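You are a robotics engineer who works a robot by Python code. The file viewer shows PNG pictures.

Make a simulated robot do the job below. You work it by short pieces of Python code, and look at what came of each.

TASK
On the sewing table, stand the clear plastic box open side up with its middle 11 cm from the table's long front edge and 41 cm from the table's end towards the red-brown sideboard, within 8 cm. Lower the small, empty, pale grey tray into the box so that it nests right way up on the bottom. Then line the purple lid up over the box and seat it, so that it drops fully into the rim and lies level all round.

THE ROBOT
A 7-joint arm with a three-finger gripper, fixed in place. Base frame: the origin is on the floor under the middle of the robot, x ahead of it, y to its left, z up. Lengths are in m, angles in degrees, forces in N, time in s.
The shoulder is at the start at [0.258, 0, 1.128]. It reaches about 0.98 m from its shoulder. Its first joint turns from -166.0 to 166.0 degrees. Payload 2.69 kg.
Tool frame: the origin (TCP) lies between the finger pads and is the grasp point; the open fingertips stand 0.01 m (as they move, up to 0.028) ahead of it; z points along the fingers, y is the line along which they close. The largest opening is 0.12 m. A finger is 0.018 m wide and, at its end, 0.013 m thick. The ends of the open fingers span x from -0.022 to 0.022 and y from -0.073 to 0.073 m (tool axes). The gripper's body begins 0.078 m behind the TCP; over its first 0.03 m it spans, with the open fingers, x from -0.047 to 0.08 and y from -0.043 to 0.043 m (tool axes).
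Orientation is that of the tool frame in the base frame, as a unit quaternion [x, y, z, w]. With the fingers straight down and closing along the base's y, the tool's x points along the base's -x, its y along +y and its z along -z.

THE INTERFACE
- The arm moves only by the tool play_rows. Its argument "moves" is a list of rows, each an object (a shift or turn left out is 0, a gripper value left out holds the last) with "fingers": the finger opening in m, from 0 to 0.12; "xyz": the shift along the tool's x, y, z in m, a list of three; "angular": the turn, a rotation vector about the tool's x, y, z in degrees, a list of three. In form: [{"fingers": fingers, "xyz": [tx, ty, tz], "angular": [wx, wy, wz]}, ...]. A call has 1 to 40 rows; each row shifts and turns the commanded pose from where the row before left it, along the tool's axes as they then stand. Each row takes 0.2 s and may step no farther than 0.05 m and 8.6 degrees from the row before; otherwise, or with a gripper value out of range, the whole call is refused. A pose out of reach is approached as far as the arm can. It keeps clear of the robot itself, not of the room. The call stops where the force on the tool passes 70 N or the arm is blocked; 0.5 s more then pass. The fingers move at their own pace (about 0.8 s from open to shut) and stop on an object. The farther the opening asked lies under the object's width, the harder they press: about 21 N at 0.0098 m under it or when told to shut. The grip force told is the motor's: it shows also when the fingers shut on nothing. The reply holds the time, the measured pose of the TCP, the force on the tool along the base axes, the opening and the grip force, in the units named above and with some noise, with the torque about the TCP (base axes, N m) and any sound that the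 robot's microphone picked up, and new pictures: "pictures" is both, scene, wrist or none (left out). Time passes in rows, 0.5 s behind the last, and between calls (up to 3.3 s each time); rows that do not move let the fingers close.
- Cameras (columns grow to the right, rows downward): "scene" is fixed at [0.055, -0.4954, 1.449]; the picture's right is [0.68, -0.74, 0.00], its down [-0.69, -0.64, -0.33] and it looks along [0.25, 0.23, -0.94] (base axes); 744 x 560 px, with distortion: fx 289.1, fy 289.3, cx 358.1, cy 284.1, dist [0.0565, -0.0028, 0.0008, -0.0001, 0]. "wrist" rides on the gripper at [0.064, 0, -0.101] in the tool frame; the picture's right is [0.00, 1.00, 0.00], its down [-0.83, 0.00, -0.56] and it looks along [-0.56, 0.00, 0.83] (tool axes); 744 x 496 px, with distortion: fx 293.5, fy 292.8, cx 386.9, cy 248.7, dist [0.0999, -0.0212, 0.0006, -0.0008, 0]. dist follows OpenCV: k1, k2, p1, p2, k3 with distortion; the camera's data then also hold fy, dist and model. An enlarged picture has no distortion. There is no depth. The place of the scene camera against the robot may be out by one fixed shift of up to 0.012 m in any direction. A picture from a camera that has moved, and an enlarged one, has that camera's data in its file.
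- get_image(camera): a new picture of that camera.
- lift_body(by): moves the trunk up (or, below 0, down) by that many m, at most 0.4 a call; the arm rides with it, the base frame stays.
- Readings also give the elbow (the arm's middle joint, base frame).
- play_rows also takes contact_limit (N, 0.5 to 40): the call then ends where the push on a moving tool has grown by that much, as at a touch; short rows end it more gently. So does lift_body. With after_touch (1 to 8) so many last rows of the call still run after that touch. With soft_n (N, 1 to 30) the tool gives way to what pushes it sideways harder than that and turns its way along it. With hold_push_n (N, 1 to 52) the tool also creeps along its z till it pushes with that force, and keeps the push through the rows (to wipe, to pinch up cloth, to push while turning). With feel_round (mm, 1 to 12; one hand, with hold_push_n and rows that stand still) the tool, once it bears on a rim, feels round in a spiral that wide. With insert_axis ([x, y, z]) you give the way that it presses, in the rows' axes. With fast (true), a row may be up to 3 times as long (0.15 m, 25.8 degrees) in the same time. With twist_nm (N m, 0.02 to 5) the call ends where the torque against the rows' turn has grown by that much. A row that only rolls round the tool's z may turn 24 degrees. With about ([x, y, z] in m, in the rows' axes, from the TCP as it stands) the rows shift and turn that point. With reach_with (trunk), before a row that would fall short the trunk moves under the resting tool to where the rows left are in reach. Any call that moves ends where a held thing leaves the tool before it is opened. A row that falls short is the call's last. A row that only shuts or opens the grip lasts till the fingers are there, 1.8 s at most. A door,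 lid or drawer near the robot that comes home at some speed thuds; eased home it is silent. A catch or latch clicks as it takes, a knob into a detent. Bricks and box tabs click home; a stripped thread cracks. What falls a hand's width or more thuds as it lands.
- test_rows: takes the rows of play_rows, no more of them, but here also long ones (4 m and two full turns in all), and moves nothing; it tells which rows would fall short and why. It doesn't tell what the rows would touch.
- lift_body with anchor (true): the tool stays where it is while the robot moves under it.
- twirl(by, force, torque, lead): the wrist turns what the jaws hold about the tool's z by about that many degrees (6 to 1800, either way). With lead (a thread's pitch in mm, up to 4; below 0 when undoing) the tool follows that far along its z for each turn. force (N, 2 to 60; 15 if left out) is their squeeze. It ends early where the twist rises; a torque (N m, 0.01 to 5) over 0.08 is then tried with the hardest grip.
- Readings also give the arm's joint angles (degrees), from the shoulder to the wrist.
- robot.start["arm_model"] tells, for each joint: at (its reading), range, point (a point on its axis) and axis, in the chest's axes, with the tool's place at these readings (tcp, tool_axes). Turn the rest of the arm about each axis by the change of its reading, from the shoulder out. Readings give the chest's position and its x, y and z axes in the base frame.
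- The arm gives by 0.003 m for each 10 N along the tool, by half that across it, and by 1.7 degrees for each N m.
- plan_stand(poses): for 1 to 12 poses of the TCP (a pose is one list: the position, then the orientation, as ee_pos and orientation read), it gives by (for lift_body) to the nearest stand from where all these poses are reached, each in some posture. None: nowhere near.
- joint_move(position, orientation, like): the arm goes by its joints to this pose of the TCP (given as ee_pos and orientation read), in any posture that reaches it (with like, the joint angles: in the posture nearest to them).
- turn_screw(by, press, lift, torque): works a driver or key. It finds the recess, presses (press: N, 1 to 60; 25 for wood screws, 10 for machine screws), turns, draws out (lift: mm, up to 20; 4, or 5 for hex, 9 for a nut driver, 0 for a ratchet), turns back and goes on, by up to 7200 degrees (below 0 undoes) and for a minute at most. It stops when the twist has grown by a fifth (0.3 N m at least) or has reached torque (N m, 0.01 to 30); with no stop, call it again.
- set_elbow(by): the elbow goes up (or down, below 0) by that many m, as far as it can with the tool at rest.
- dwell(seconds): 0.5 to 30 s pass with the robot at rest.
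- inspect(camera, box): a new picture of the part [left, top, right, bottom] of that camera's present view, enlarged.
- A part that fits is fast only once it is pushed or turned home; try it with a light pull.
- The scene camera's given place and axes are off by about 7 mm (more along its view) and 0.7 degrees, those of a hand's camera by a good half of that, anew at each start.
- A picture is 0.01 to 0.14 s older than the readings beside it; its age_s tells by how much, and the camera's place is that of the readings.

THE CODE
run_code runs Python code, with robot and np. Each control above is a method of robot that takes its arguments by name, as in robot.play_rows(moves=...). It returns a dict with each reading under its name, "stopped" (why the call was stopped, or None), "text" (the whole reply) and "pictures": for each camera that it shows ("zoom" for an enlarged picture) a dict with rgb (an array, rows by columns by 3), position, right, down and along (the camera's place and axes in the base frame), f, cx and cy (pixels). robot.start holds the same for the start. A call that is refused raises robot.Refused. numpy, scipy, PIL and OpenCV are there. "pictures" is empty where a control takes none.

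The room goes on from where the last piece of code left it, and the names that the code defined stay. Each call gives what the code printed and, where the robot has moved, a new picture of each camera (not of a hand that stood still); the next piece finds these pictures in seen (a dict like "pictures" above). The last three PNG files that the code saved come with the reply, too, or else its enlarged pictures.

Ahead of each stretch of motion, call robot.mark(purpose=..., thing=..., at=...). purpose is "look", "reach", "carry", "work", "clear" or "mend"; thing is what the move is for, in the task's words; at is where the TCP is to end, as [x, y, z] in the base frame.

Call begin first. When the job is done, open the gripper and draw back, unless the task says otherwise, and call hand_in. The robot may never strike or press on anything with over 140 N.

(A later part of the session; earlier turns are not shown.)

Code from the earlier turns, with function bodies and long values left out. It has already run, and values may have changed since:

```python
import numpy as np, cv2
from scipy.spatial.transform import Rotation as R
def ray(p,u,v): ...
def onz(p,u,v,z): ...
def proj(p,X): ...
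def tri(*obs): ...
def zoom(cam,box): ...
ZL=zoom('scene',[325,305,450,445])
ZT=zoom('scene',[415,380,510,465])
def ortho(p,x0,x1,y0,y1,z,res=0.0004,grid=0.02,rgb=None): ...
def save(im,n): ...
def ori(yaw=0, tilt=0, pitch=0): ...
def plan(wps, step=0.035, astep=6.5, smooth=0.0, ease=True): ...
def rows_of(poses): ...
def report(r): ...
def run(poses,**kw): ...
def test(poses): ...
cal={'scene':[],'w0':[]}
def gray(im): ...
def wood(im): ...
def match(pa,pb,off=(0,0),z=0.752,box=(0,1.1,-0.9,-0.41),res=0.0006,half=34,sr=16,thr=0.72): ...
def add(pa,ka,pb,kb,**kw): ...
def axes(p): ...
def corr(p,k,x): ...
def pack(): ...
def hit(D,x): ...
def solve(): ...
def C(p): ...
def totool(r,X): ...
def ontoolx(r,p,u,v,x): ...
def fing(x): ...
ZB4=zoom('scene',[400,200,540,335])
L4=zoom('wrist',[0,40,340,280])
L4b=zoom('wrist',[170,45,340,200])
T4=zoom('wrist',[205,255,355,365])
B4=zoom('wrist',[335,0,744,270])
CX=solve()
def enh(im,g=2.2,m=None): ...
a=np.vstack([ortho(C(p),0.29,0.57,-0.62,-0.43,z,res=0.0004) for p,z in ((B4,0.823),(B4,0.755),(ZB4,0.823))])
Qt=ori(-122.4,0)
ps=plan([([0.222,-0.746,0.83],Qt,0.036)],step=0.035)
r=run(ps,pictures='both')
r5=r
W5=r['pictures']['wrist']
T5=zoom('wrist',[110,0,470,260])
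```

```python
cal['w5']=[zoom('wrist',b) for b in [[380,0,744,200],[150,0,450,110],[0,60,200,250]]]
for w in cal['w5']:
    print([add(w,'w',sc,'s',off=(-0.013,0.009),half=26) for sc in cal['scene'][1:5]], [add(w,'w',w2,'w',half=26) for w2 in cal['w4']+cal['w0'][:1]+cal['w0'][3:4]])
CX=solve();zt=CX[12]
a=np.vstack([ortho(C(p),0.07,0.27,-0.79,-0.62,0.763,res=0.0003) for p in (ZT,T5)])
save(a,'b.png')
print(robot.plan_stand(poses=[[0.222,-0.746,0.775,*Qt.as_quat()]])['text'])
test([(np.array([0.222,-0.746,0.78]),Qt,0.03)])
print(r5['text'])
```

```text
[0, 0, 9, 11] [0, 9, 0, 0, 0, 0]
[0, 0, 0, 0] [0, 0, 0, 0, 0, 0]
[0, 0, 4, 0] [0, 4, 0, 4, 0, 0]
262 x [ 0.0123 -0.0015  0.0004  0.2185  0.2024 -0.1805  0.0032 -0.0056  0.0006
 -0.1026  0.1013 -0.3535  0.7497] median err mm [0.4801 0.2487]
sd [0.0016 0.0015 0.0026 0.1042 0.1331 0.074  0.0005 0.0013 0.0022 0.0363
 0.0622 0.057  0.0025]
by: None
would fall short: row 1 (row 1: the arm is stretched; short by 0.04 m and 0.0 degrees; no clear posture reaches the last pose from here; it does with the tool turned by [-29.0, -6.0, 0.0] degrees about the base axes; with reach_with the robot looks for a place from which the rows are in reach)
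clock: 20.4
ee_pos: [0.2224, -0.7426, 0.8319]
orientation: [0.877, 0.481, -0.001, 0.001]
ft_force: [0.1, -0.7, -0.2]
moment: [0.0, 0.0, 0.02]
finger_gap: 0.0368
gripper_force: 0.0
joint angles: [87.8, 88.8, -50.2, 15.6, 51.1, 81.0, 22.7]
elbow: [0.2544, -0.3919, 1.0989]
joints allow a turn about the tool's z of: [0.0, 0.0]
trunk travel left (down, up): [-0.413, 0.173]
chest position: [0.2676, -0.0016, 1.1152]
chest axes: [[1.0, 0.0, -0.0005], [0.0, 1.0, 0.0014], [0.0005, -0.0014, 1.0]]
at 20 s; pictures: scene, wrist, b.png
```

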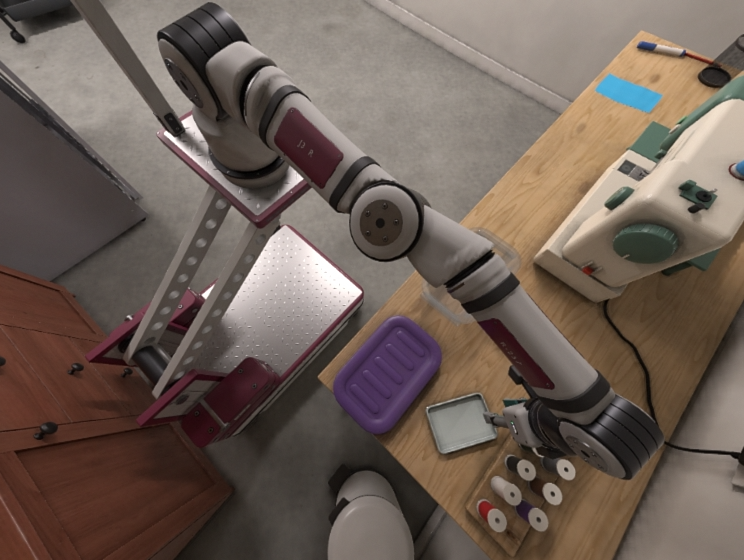

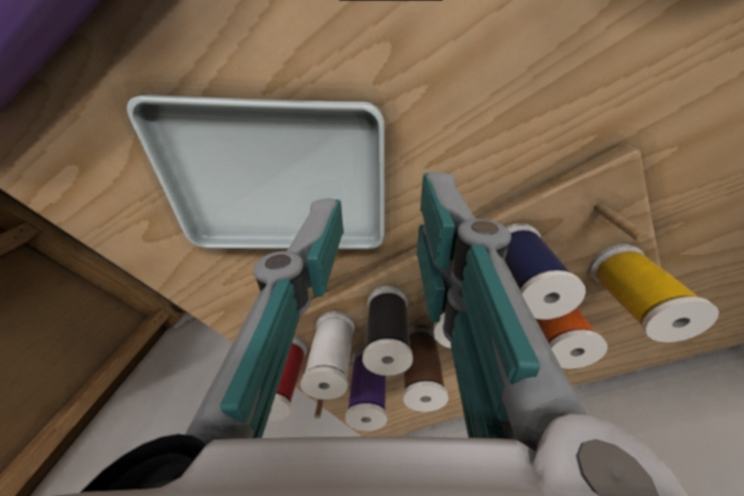

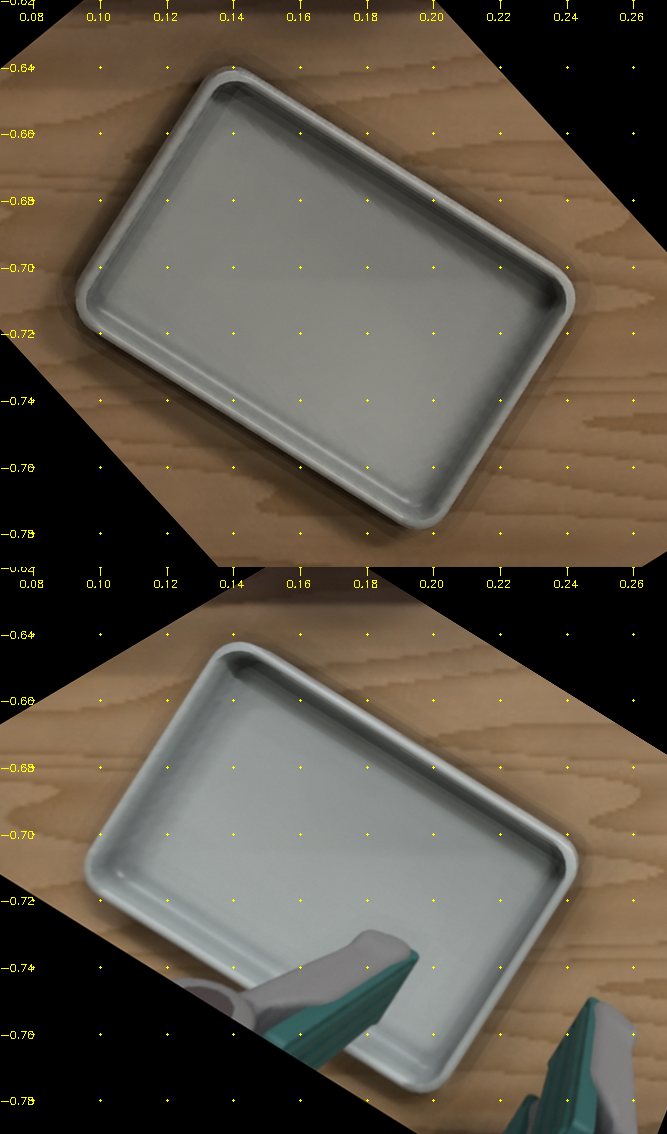

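```python
Qt=ori(-122.4,0)
robot.mark(purpose='reach',thing='pale grey tray',at=[0.1165,-0.676,0.781])
ps=plan([([0.125,-0.681,0.815],Qt,0.028),([0.1165,-0.676,0.792],Qt,0.026)],step=0.028,smooth=0.7)
t=robot.test_rows(moves=rows_of(ps+[(np.array([0.1165,-0.676,0.772]),Qt,0.026)]))['text'];print(t)
if 'every row' in t:
    r=run(ps,pictures='both')
    r6=r;W6=r['pictures']['wrist']
    T6=zoom('wrist',[300,0,744,300])
    a=np.vstack([ortho(C(p),0.07,0.27,-0.79,-0.62,0.763,res=0.0003) for p in (T6,)])
    save(a,'b.png');save(T6['rgb'],'a.png')
```

```text
every row is in reach
err mm [-1.9  0.9  3.2] deg [-0.1104  0.2008 -0.1139]
{'stopped': None, 'clock': 22.5, 'ee_pos': [0.1146, -0.6751, 0.7952], 'ft_force': [0.6, 0.2, 0.5], 'moment': [-0.02, 0.0, 0.02], 'finger_gap': 0.0269, 'gripper_force': 0.0, 'joint angles': [85.3, 78.2, -44.2, 54.2, 49.8, 63.0, -2.0]}
at 23 s; pictures: scene, wrist, b.png, a.png
```

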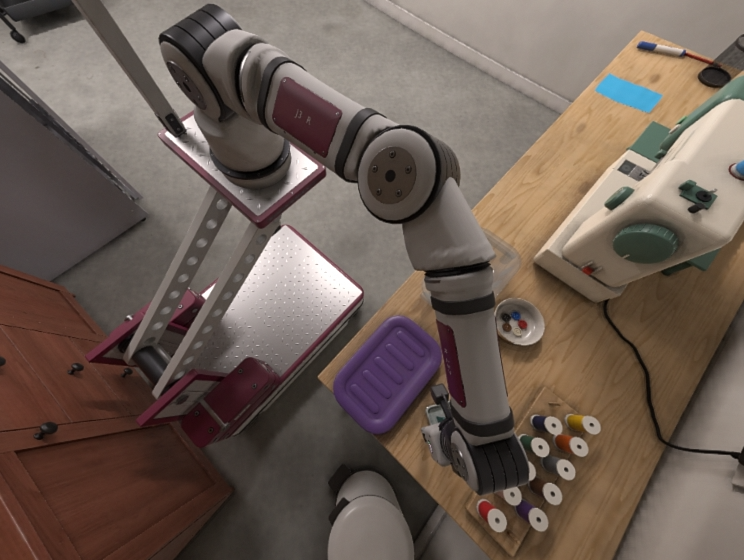

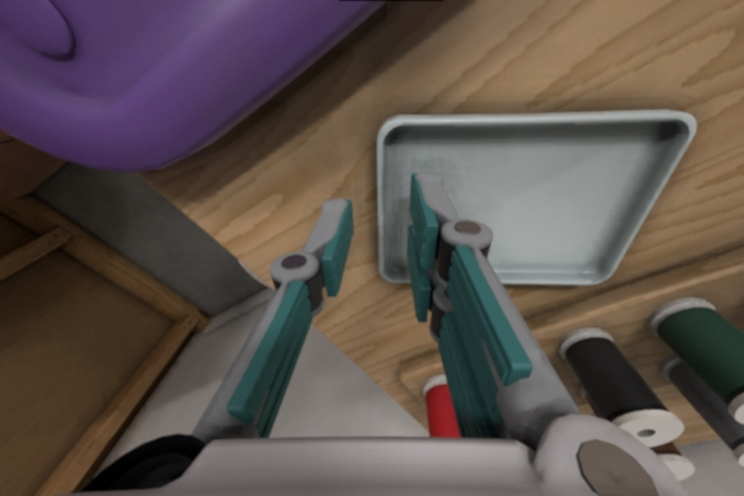

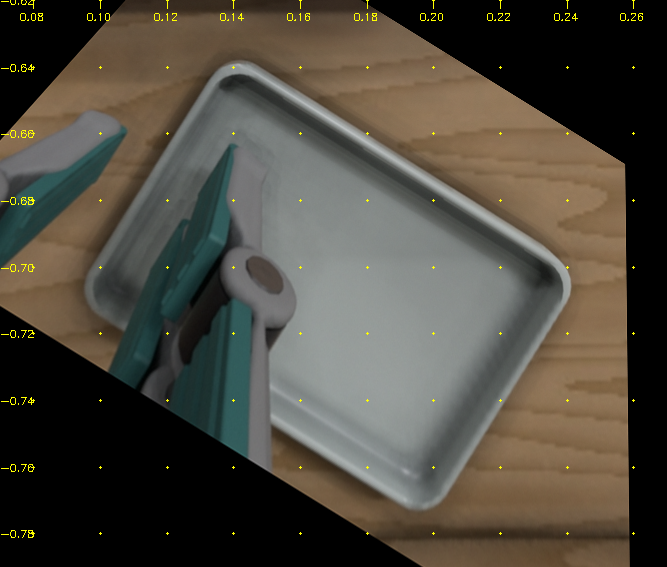

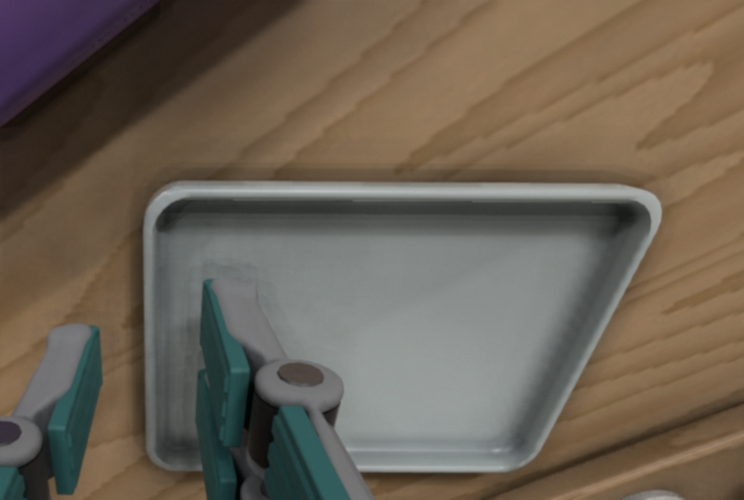

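```python
L6=zoom('wrist',[0,0,400,220])
ps=plan([([0.1175,-0.6755,0.772],Qt,0.026)],step=0.0035,ease=False)
r=run(ps,contact_limit=3,pictures='none')
ztouch=r['ee_pos'][2]
```

```text
err mm [-1.   1.5  9.8] deg [-0.2108  0.1456 -0.1139]
{'stopped': "stopped in row 5: the force on the tool changed by as much as was asked; the commanded pose now lies on the row's line, as far along as the tool got", 'clock': 24.1, 'ee_pos': [0.1165, -0.674, 0.7818], 'ft_force': [-0.1, 0.6, -0.3], 'moment': [0.01, -0.02, 0.03], 'finger_gap': 0.0269, 'gripper_force': 0.0, 'joint angles': [85.4, 79.2, -43.6, 54.0, 50.0, 62.0, -2.0]}
  > stopped in row 5: the force on the tool changed by as much as was asked; the commanded pose now lies on the row's line, as far along as the tool got
at 24 s; pictures: scene, wrist, 068_zoom.png
```

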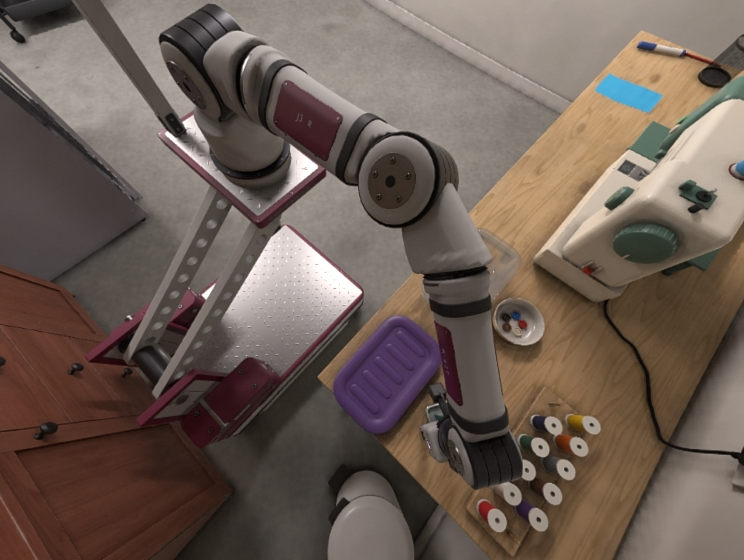

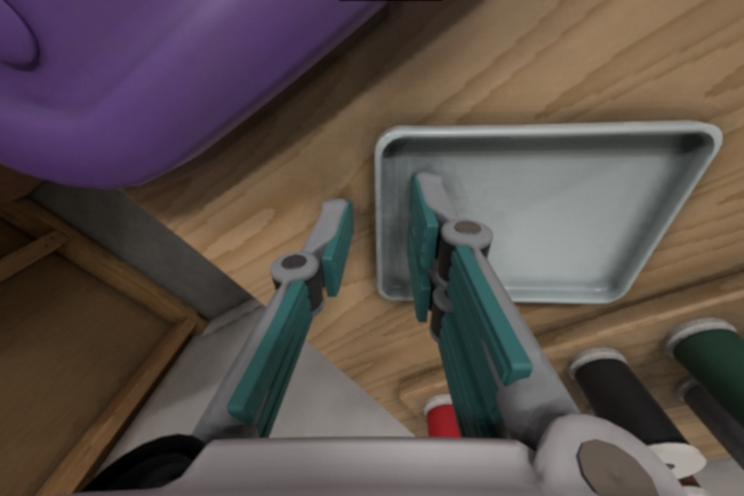

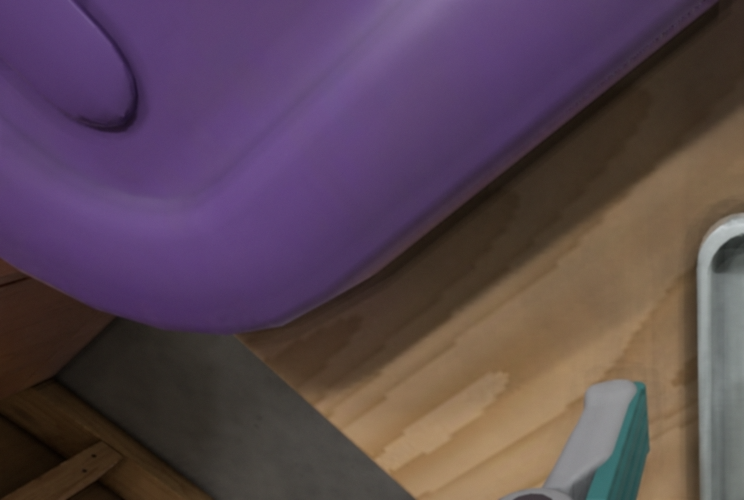

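```python
W7=seen['wrist'];r7=r
L7=zoom('wrist',[0,0,400,220])
p0=np.array([0.1165,-0.674,0.7822])
r=run([(p0,Qt,0.0)],pictures='wrist')
r8=r;W8=r['pictures']['wrist']
T8=zoom('wrist',[330,60,744,340])
```

```text
err mm [0.8 0.  0.2] deg [ 0.1556 -0.0452 -0.1139]
{'stopped': None, 'clock': 24.8, 'ee_pos': [0.1173, -0.674, 0.7824], 'ft_force': [-0.3, -0.9, 1.2], 'moment': [-0.01, 0.02, -0.02], 'finger_gap': 0.0032, 'gripper_force': 17.5, 'joint angles': [85.6, 79.4, -43.6, 53.2, 49.8, 62.8, -1.6]}
at 25 s; pictures: scene, wrist, 071_zoom.png, 073_zoom.png
```

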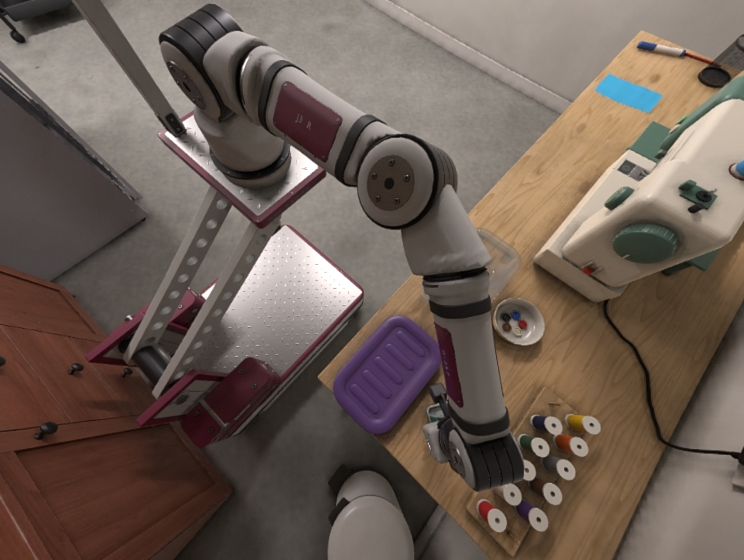

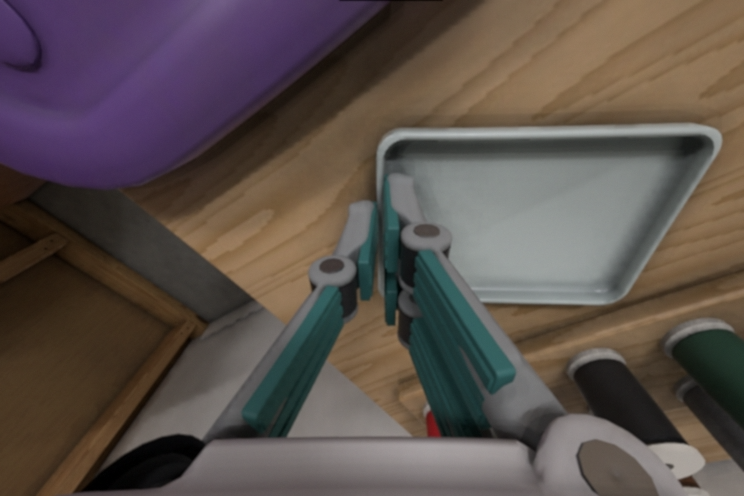

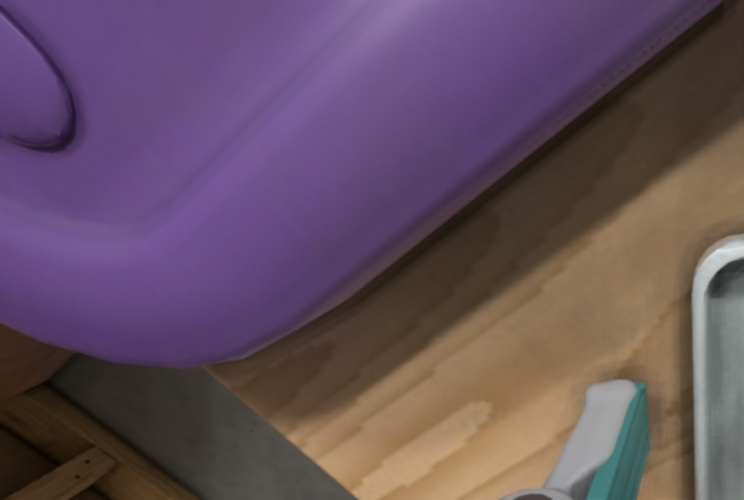

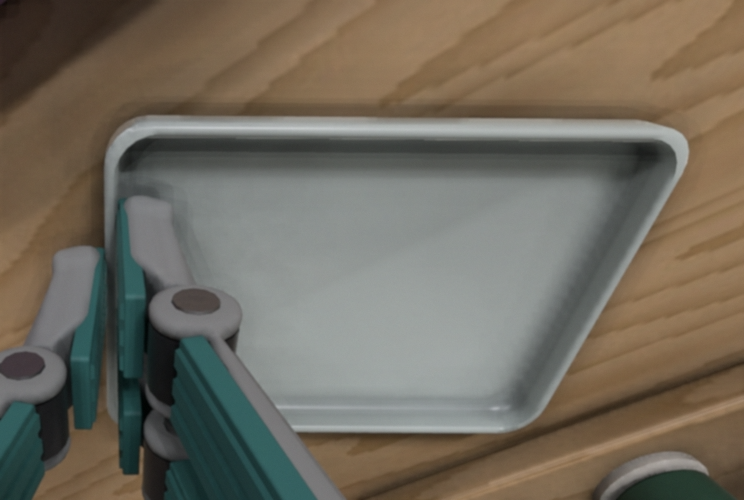

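```python
robot.mark(purpose='carry',thing='pale grey tray',at=[0.372,-0.527,0.785])
ps=plan([([0.119,-0.672,0.82],Qt,0.0),([0.165,-0.60,0.875],ori(-110,0),0.0)],step=0.025,smooth=0.9)
r=run(ps,pictures='both')
r9=r;W9=r['pictures']['wrist']
T9=zoom('wrist',[330,60,744,340])
L9=zoom('wrist',[100,0,620,200])
```

```text
err mm [2.2 0.6 1.6] deg [0.     0.     0.0497]
{'stopped': None, 'clock': 26.9, 'ee_pos': [0.1672, -0.5994, 0.8766], 'ft_force': [-0.1, 0.5, -0.6], 'moment': [0.02, 0.04, -0.02], 'finger_gap': 0.0032, 'gripper_force': 17.8, 'joint angles': [73.6, 60.8, -43.6, 82.9, 47.0, 55.4, -19.8]}
at 27 s; pictures: scene, wrist, 076_zoom.png, 077_zoom.png
```

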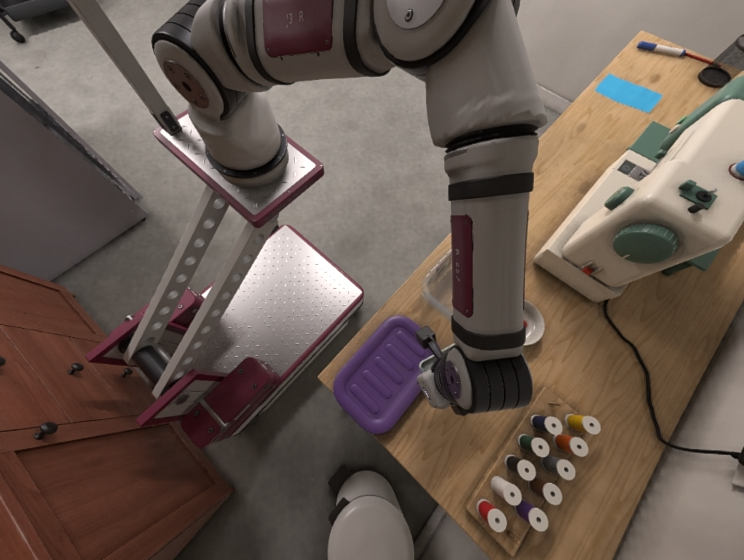

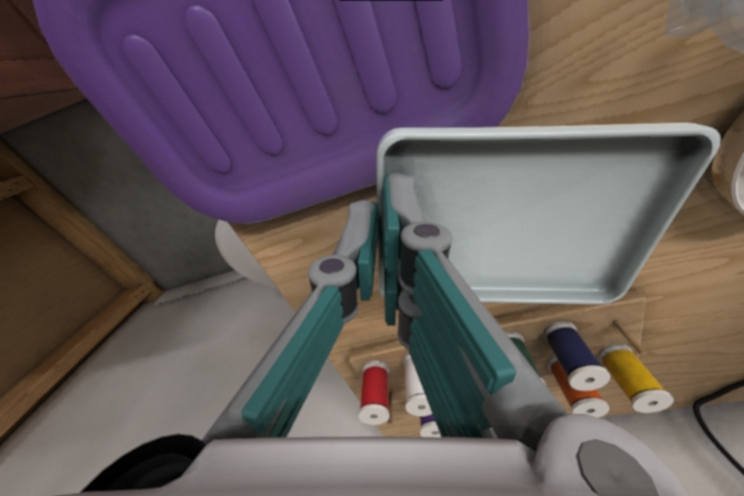

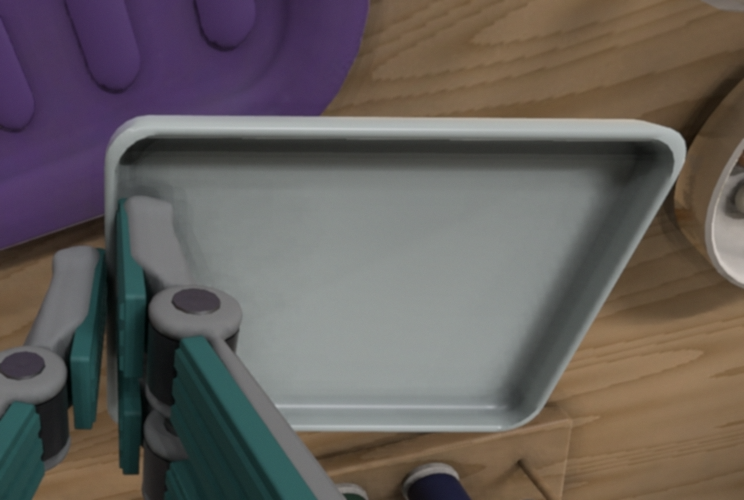

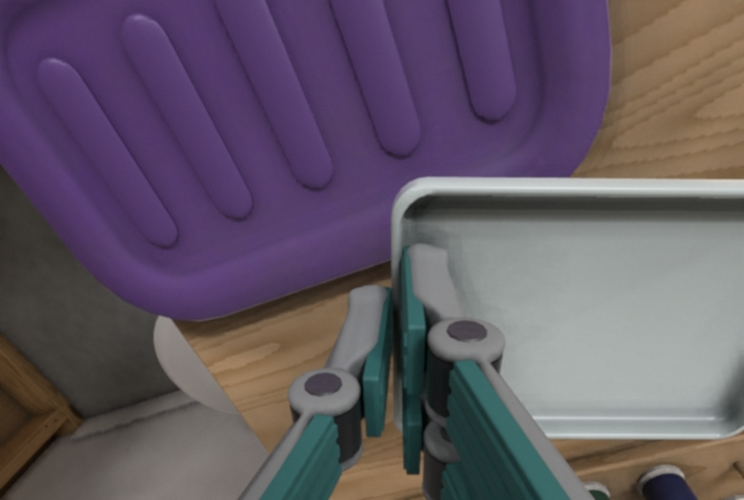

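```python
def ontoolz(r,p,u,v,z):
    o,d=ray(p,u,v);o=totool(r,o);d=R.from_quat(r['orientation']).inv().apply(d)
    return o+d*(z-o[2])/d[2]
for uv in [(150,116),(630,120),(300,431),(500,430),(105,200),(108,400),(680,175),(545,405)]: print(uv,ontoolz(r9,C(T9),*uv,0.018))
Qp=ori(-90,0)
ps=plan([([0.30,-0.54,0.885],ori(-95,0),0.0),([0.376,-0.528,0.872],Qp,0.0)],step=0.032,smooth=1.0)
r=run(ps,pictures='both')
r10=r;W10=r['pictures']['wrist']
B10=zoom('wrist',[260,0,744,330])
L10=zoom('wrist',[0,0,280,300])
```

```text
(150, 116) [0.0447 0.0063 0.018 ]
(630, 120) [0.0448 0.1042 0.018 ]
(300, 431) [-0.0425  0.0536  0.018 ]
(500, 430) [-0.0414  0.1121  0.018 ]
(105, 200) [ 0.027  -0.0031  0.018 ]
(108, 400) [-0.0312 -0.0028  0.018 ]
(680, 175) [0.0337 0.121  0.018 ]
(545, 405) [-0.0317  0.1209  0.018 ]
err mm [-2.2  0.4  1.2] deg [ 0.1621  0.1621 -0.3242]
{'stopped': None, 'clock': 29.2, 'ee_pos': [0.3738, -0.5276, 0.8732], 'ft_force': [0.2, -0.8, -1.0], 'moment': [0.0, 0.03, 0.0], 'finger_gap': 0.0032, 'gripper_force': 18.6, 'joint angles': [51.8, 52.1, -37.9, 99.2, 43.5, 44.5, -21.2]}
at 29 s; pictures: scene, wrist, 080_zoom.png, 081_zoom.png
```

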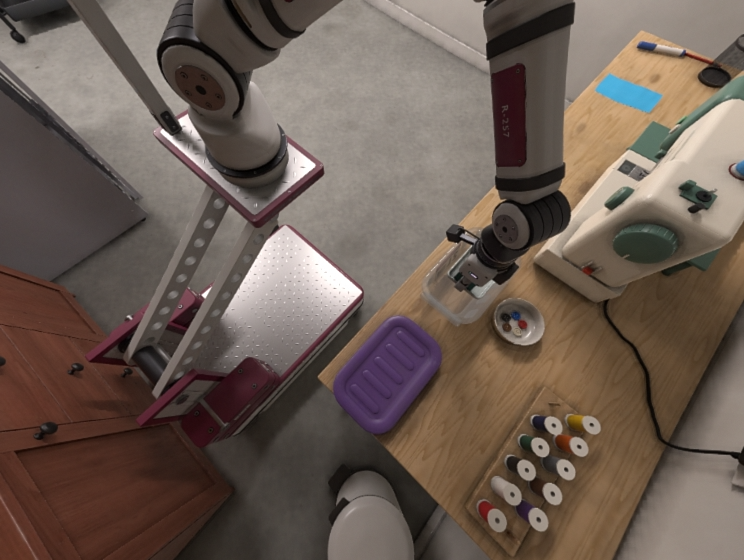

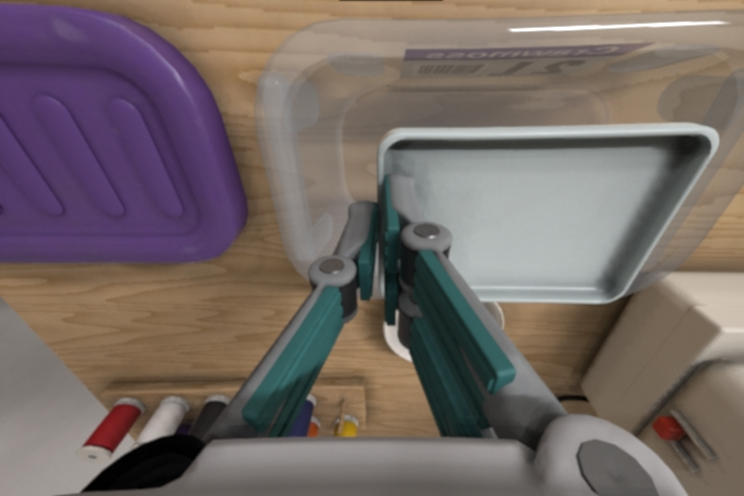

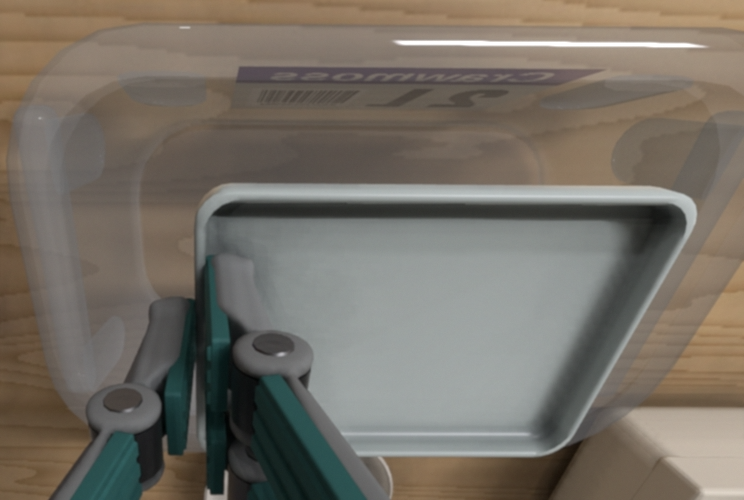

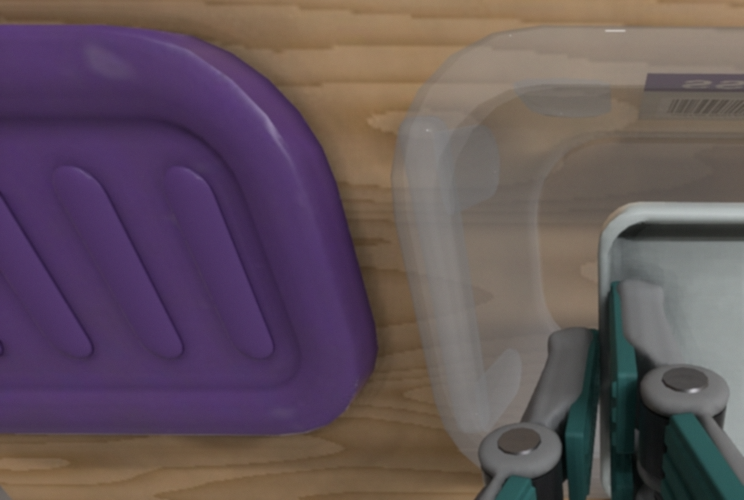

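```python
a=np.vstack([ortho(C(p),0.29,0.57,-0.62,-0.43,z,res=0.0004) for p,z in ((W10,0.823),(W10,0.755),(W10,0.855))])
save(a,'c.png')
```

```text
at 29 s; pictures: c.png
```

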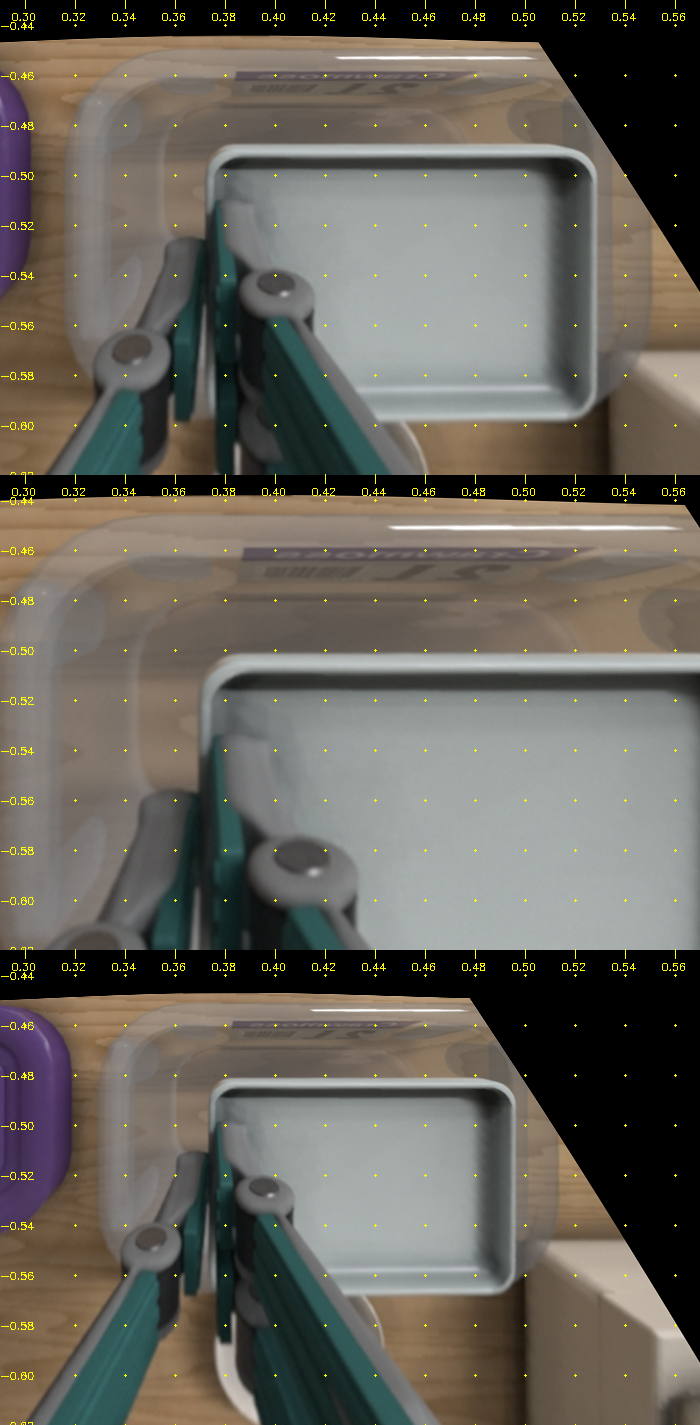

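```python
ps=plan([([0.376,-0.528,0.80],Qp,0.0)],step=0.022)
r=run(ps,pictures='wrist')
W11=r['pictures']['wrist'];r11=r
a=np.vstack([ortho(C(p),0.29,0.57,-0.62,-0.43,z,res=0.0004) for p,z in ((W11,0.823),(W11,0.755),(W11,r['ee_pos'][2]-0.018))])
save(a,'c.png')
```

```text
err mm [ 0.   0.6 -0.3] deg [ 0.     -0.1621 -0.    ]
{'stopped': None, 'clock': 31.1, 'ee_pos': [0.376, -0.5274, 0.7997], 'ft_force': [-0.3, 0.5, 0.0], 'moment': [0.02, 0.0, 0.08], 'finger_gap': 0.0032, 'gripper_force': 18.7, 'joint angles': [55.4, 58.8, -32.0, 98.0, 47.9, 37.8, -24.5]}
at 31 s; pictures: scene, wrist, c.png
```

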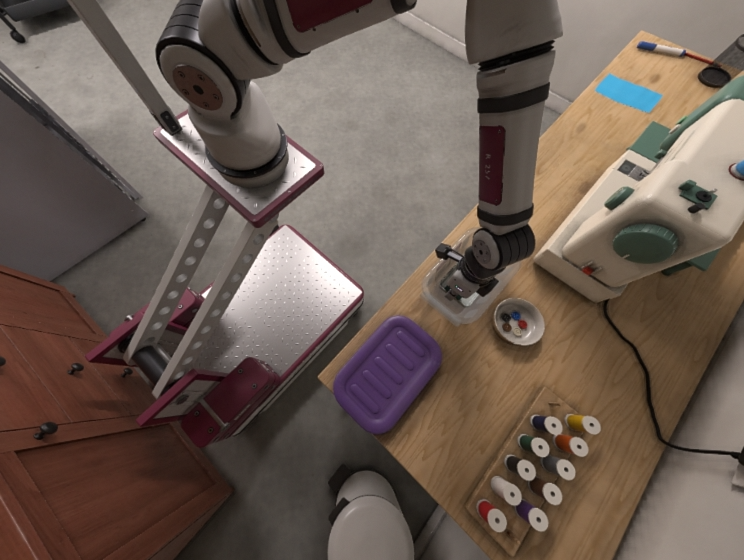

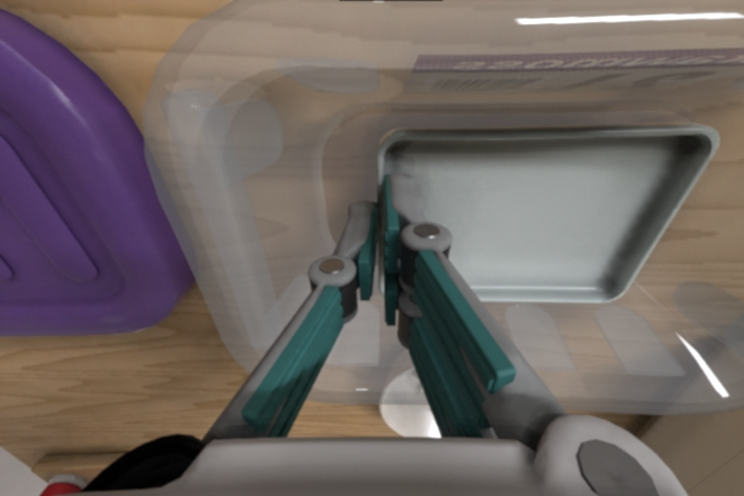

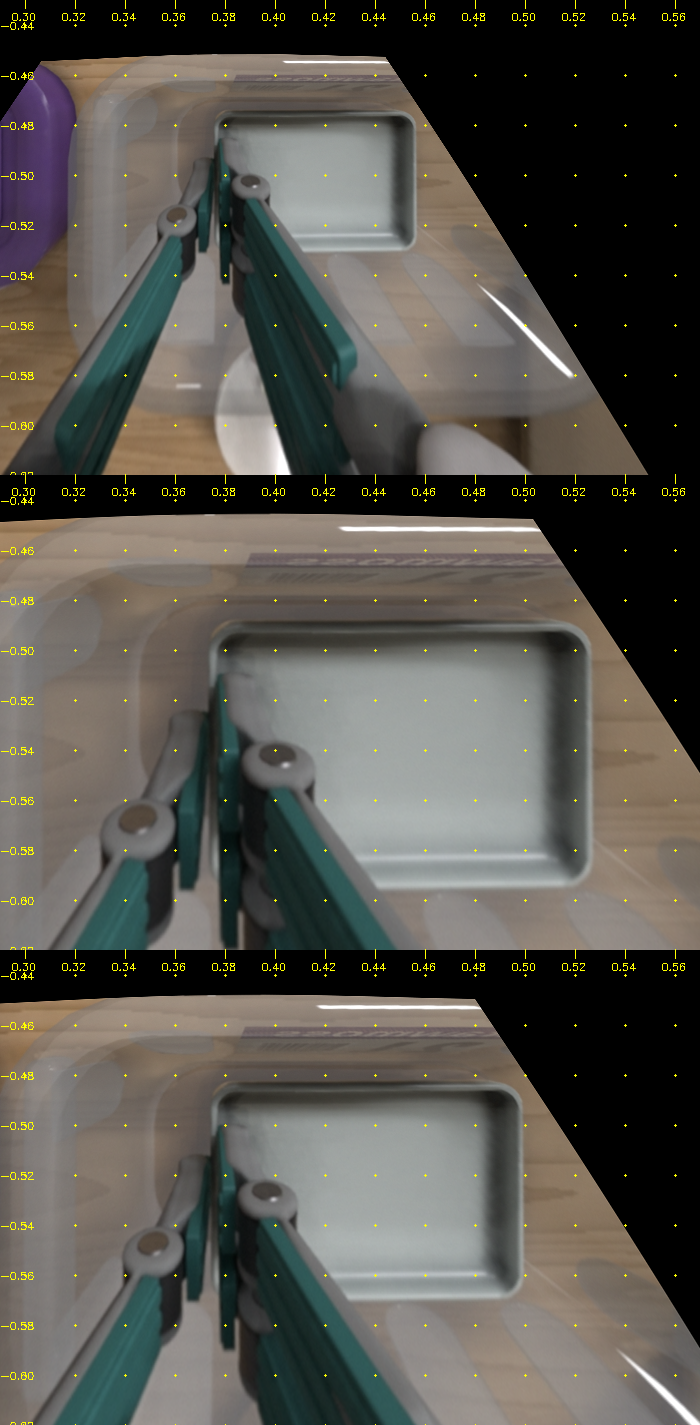

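```python
ps=plan([([0.376,-0.526,0.793],Qp,0.0),([0.376,-0.526,0.778],Qp,0.0)],step=0.0035,ease=False)
r=run(ps,contact_limit=3,pictures='both')
W12=r['pictures']['wrist'];r12=r
L12=zoom('wrist',[0,0,280,400])
B12=zoom('wrist',[300,60,744,350])
```

```text
err mm [ 0.6 -0.3  8.8] deg [-0.081  -0.081  -0.2429]
{'stopped': "stopped in row 6: the force on the tool changed by as much as was asked; the commanded pose now lies on the row's line, as far along as the tool got", 'clock': 32.8, 'ee_pos': [0.3766, -0.5263, 0.7868], 'ft_force': [-0.8, 0.3, 0.9], 'moment': [0.0, -0.01, -0.02], 'finger_gap': 0.0032, 'gripper_force': 18.5, 'joint angles': [56.1, 60.1, -30.8, 97.8, 48.8, 36.3, -24.9]}
  > stopped in row 6: the force on the tool changed by as much as was asked; the commanded pose now lies on the row's line, as far along as the tool got
at 33 s; pictures: scene, wrist, 086_zoom.png, 087_zoom.png
```

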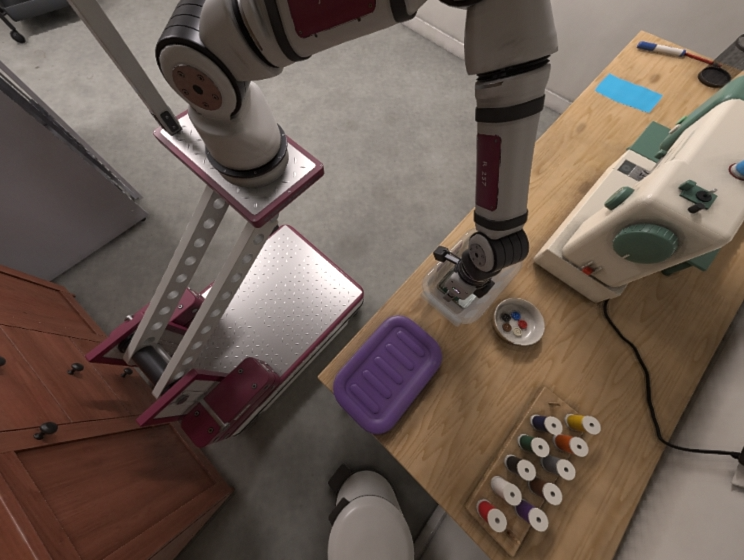

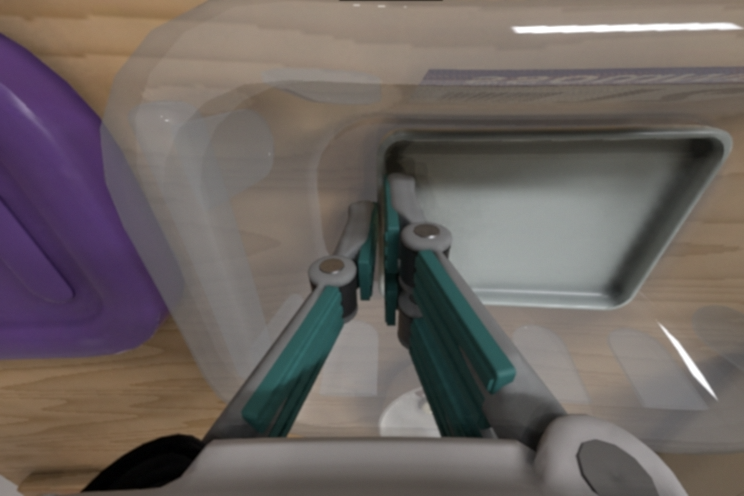

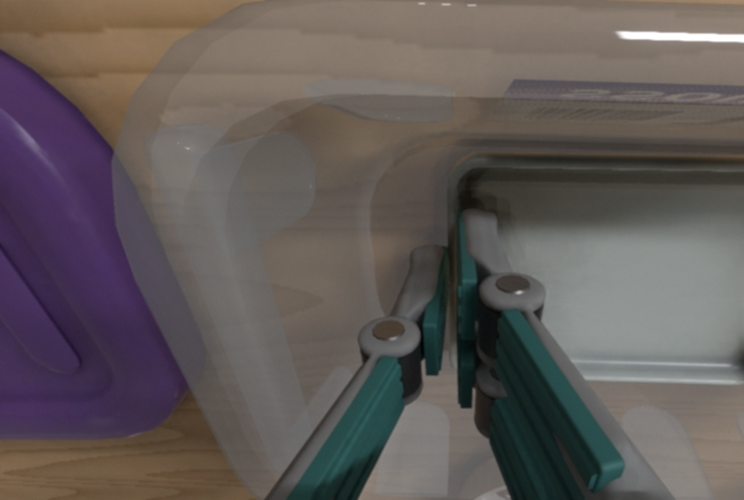

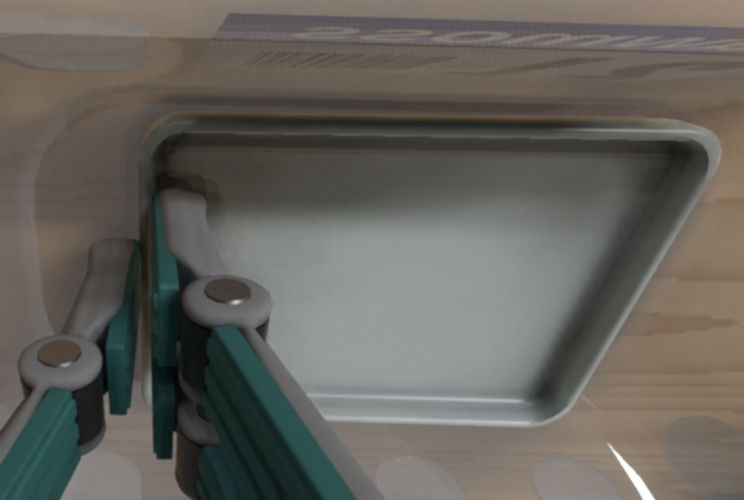

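```python
T12=zoom('wrist',[330,60,744,340])
a=np.vstack([T8['rgb'],T12['rgb']])
save(a,'a.png')
def tortho(r,p,z):
    q=dict(C(p));Q=R.from_quat(r['orientation']);T=Qp*Q.inv()
    q['position']=T.apply(q['position']-np.array(r['ee_pos']))
    for k in('right','down','along'): q[k]=T.apply(q[k])
    return ortho(q,-0.02,0.15,-0.06,0.06,-z,res=0.00025,grid=0.01)
save(np.vstack([tortho(r8,T8,0.018),tortho(r12,T12,0.018)]),'b.png')
```

```text
at 33 s; pictures: a.png, b.png
```

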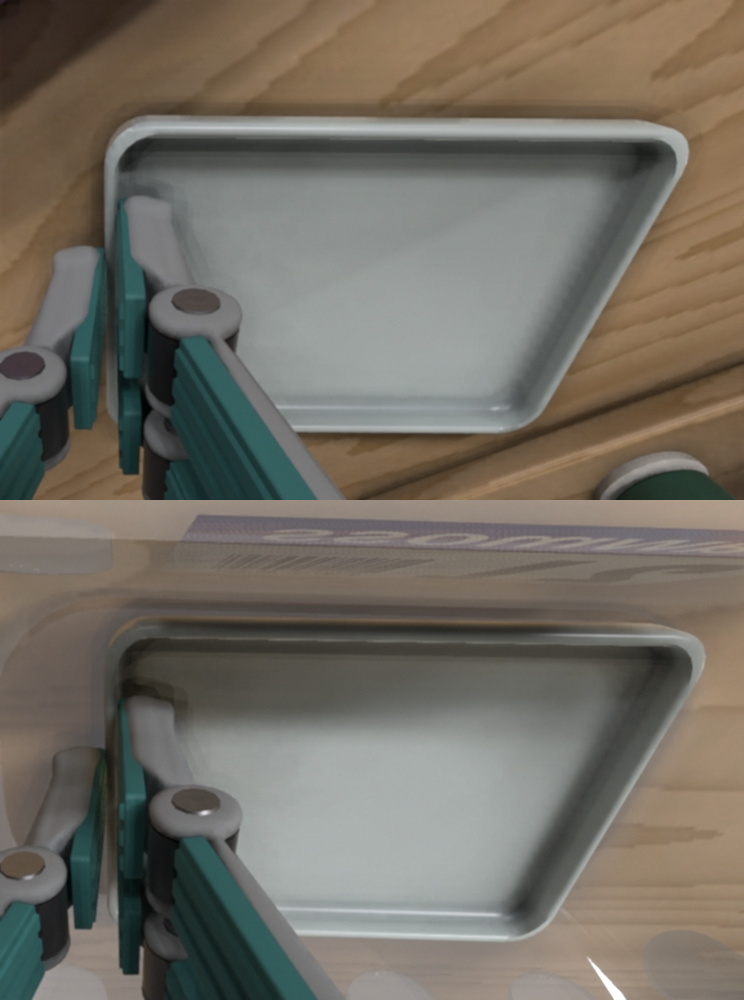

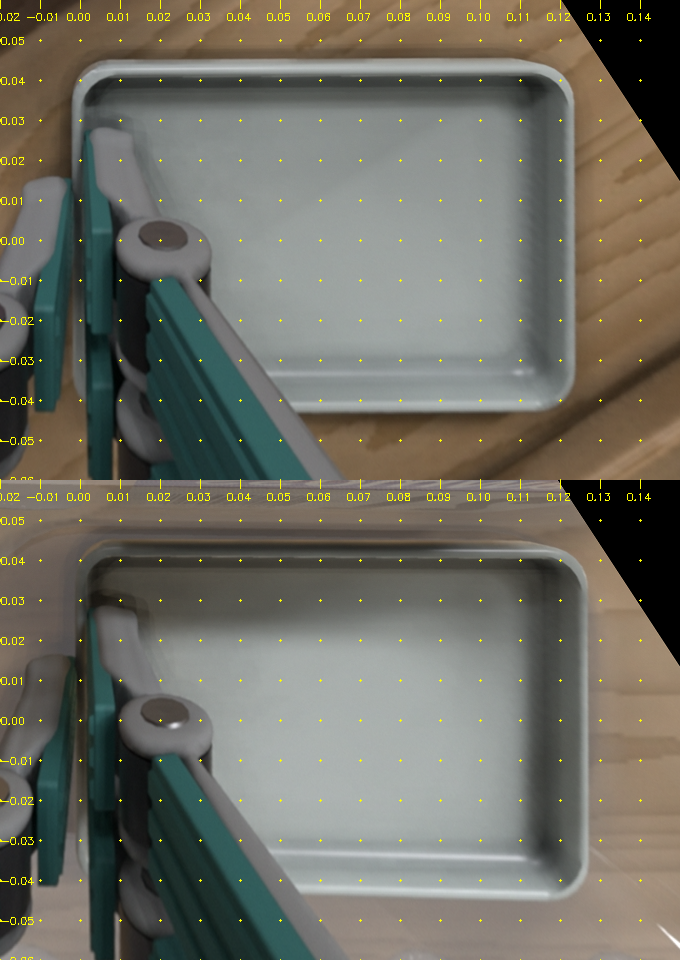

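```python
def purple(im):
    x=im.astype('f4');return (x[...,2]-x[...,1])/(x.sum(2)+30)
views={'scene':ZL,'w4':L4,'w5':W5,'w6':L6,'w7':L7,'w9':W9,'w10':L10,'w11':W11,'w12':L12}
zr=0.765;res=0.0002
def edge(p,side,rng):
    # outline of the lid on plane zr
    if side=='+x': im=ortho(C(p),0.24,0.31,rng[0],rng[1],zr,res,0); prof=purple(im).mean(0); val=(im.sum(2)>0).mean(0); co=0.24+res*np.arange(len(prof))
    if side=='-x': im=ortho(C(p),-0.03,0.04,rng[0],rng[1],zr,res,0); prof=purple(im).mean(0)[::-1]; val=(im.sum(2)>0).mean(0)[::-1]; co=(-0.03+res*np.arange(len(prof)))[::-1]
    if side=='-y': im=ortho(C(p),rng[0],rng[1],-0.65,-0.59,zr,res,0); prof=purple(im).mean(1); val=(im.sum(2)>0).mean(1); co=-0.59-res*np.arange(len(prof))
    if side=='+y': im=ortho(C(p),rng[0],rng[1],-0.47,-0.42,zr,res,0); prof=purple(im).mean(1)[::-1]; val=(im.sum(2)>0).mean(1)[::-1]; co=(-0.42-res*np.arange(len(prof)))[::-1]
    ok=np.where(prof>0.05)[0]
    if len(ok)==0: return None
    i=ok[-1]
    if i+3>=len(prof) or val[i+3]<.99: return None
    return co[i]
for side,rng in [('+x',(-0.555,-0.54)),('-x',(-0.57,-0.56)),('-y',(0.09,0.11)),('-y',(0.2,0.215)),('+y',(0.2,0.215))]:
    for n,p in views.items():
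        e=edge(p,side,rng)
        if e is not None:
            o=C(p)['position'];k=0 if 'x' in side else 1
            print(side,rng,n,'edge %.4f'%e,'slope (d/dz) %.3f'%((o[k]-e)/(o[2]-zr)))
save(np.vstack([ortho(C(p),0.17,0.31,-0.63,-0.51,0.765,res=0.0002,grid=0.01,rgb=enh(p['rgb'],3,70)) for p in (L10,L12)]),'a.png')
save(np.vstack([ortho(C(p),0.02,0.18,-0.635,-0.585,0.765,res=0.0002,grid=0.01,rgb=enh(p['rgb'],2,80)) for p in (L6,L7,L9,ZL)]),'b.png')
```

```text
+x (-0.555, -0.54) scene edge 0.2672 slope (d/dz) -0.296
+x (-0.555, -0.54) w4 edge 0.2702 slope (d/dz) 0.297
+x (-0.555, -0.54) w10 edge 0.2722 slope (d/dz) 0.513
+x (-0.555, -0.54) w11 edge 0.2710 slope (d/dz) 0.798
+x (-0.555, -0.54) w12 edge 0.2638 slope (d/dz) 0.971
-x (-0.57, -0.56) scene edge 0.0166 slope (d/dz) 0.070
-x (-0.57, -0.56) w4 edge 0.0092 slope (d/dz) 1.330
-x (-0.57, -0.56) w9 edge 0.0112 slope (d/dz) 0.860
-y (0.09, 0.11) scene edge -0.6096 slope (d/dz) 0.155
-y (0.09, 0.11) w4 edge -0.6126 slope (d/dz) 0.596
-y (0.09, 0.11) w5 edge -0.6158 slope (d/dz) -0.429
-y (0.09, 0.11) w6 edge -0.6080 slope (d/dz) -0.075
-y (0.09, 0.11) w7 edge -0.6082 slope (d/dz) -0.072
-y (0.09, 0.11) w9 edge -0.6088 slope (d/dz) 0.352
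-y (0.09, 0.11) w10 edge -0.6108 slope (d/dz) 0.744
-y (0.2, 0.215) scene edge -0.6094 slope (d/dz) 0.155
-y (0.2, 0.215) w4 edge -0.6122 slope (d/dz) 0.594
-y (0.2, 0.215) w10 edge -0.6102 slope (d/dz) 0.741
-y (0.2, 0.215) w11 edge -0.6130 slope (d/dz) 1.156
-y (0.2, 0.215) w12 edge -0.6130 slope (d/dz) 1.310
+y (0.2, 0.215) scene edge -0.4490 slope (d/dz) -0.080
+y (0.2, 0.215) w4 edge -0.4502 slope (d/dz) -0.047
+y (0.2, 0.215) w10 edge -0.4470 slope (d/dz) -0.051
at 33 s; pictures: a.png, b.png
```

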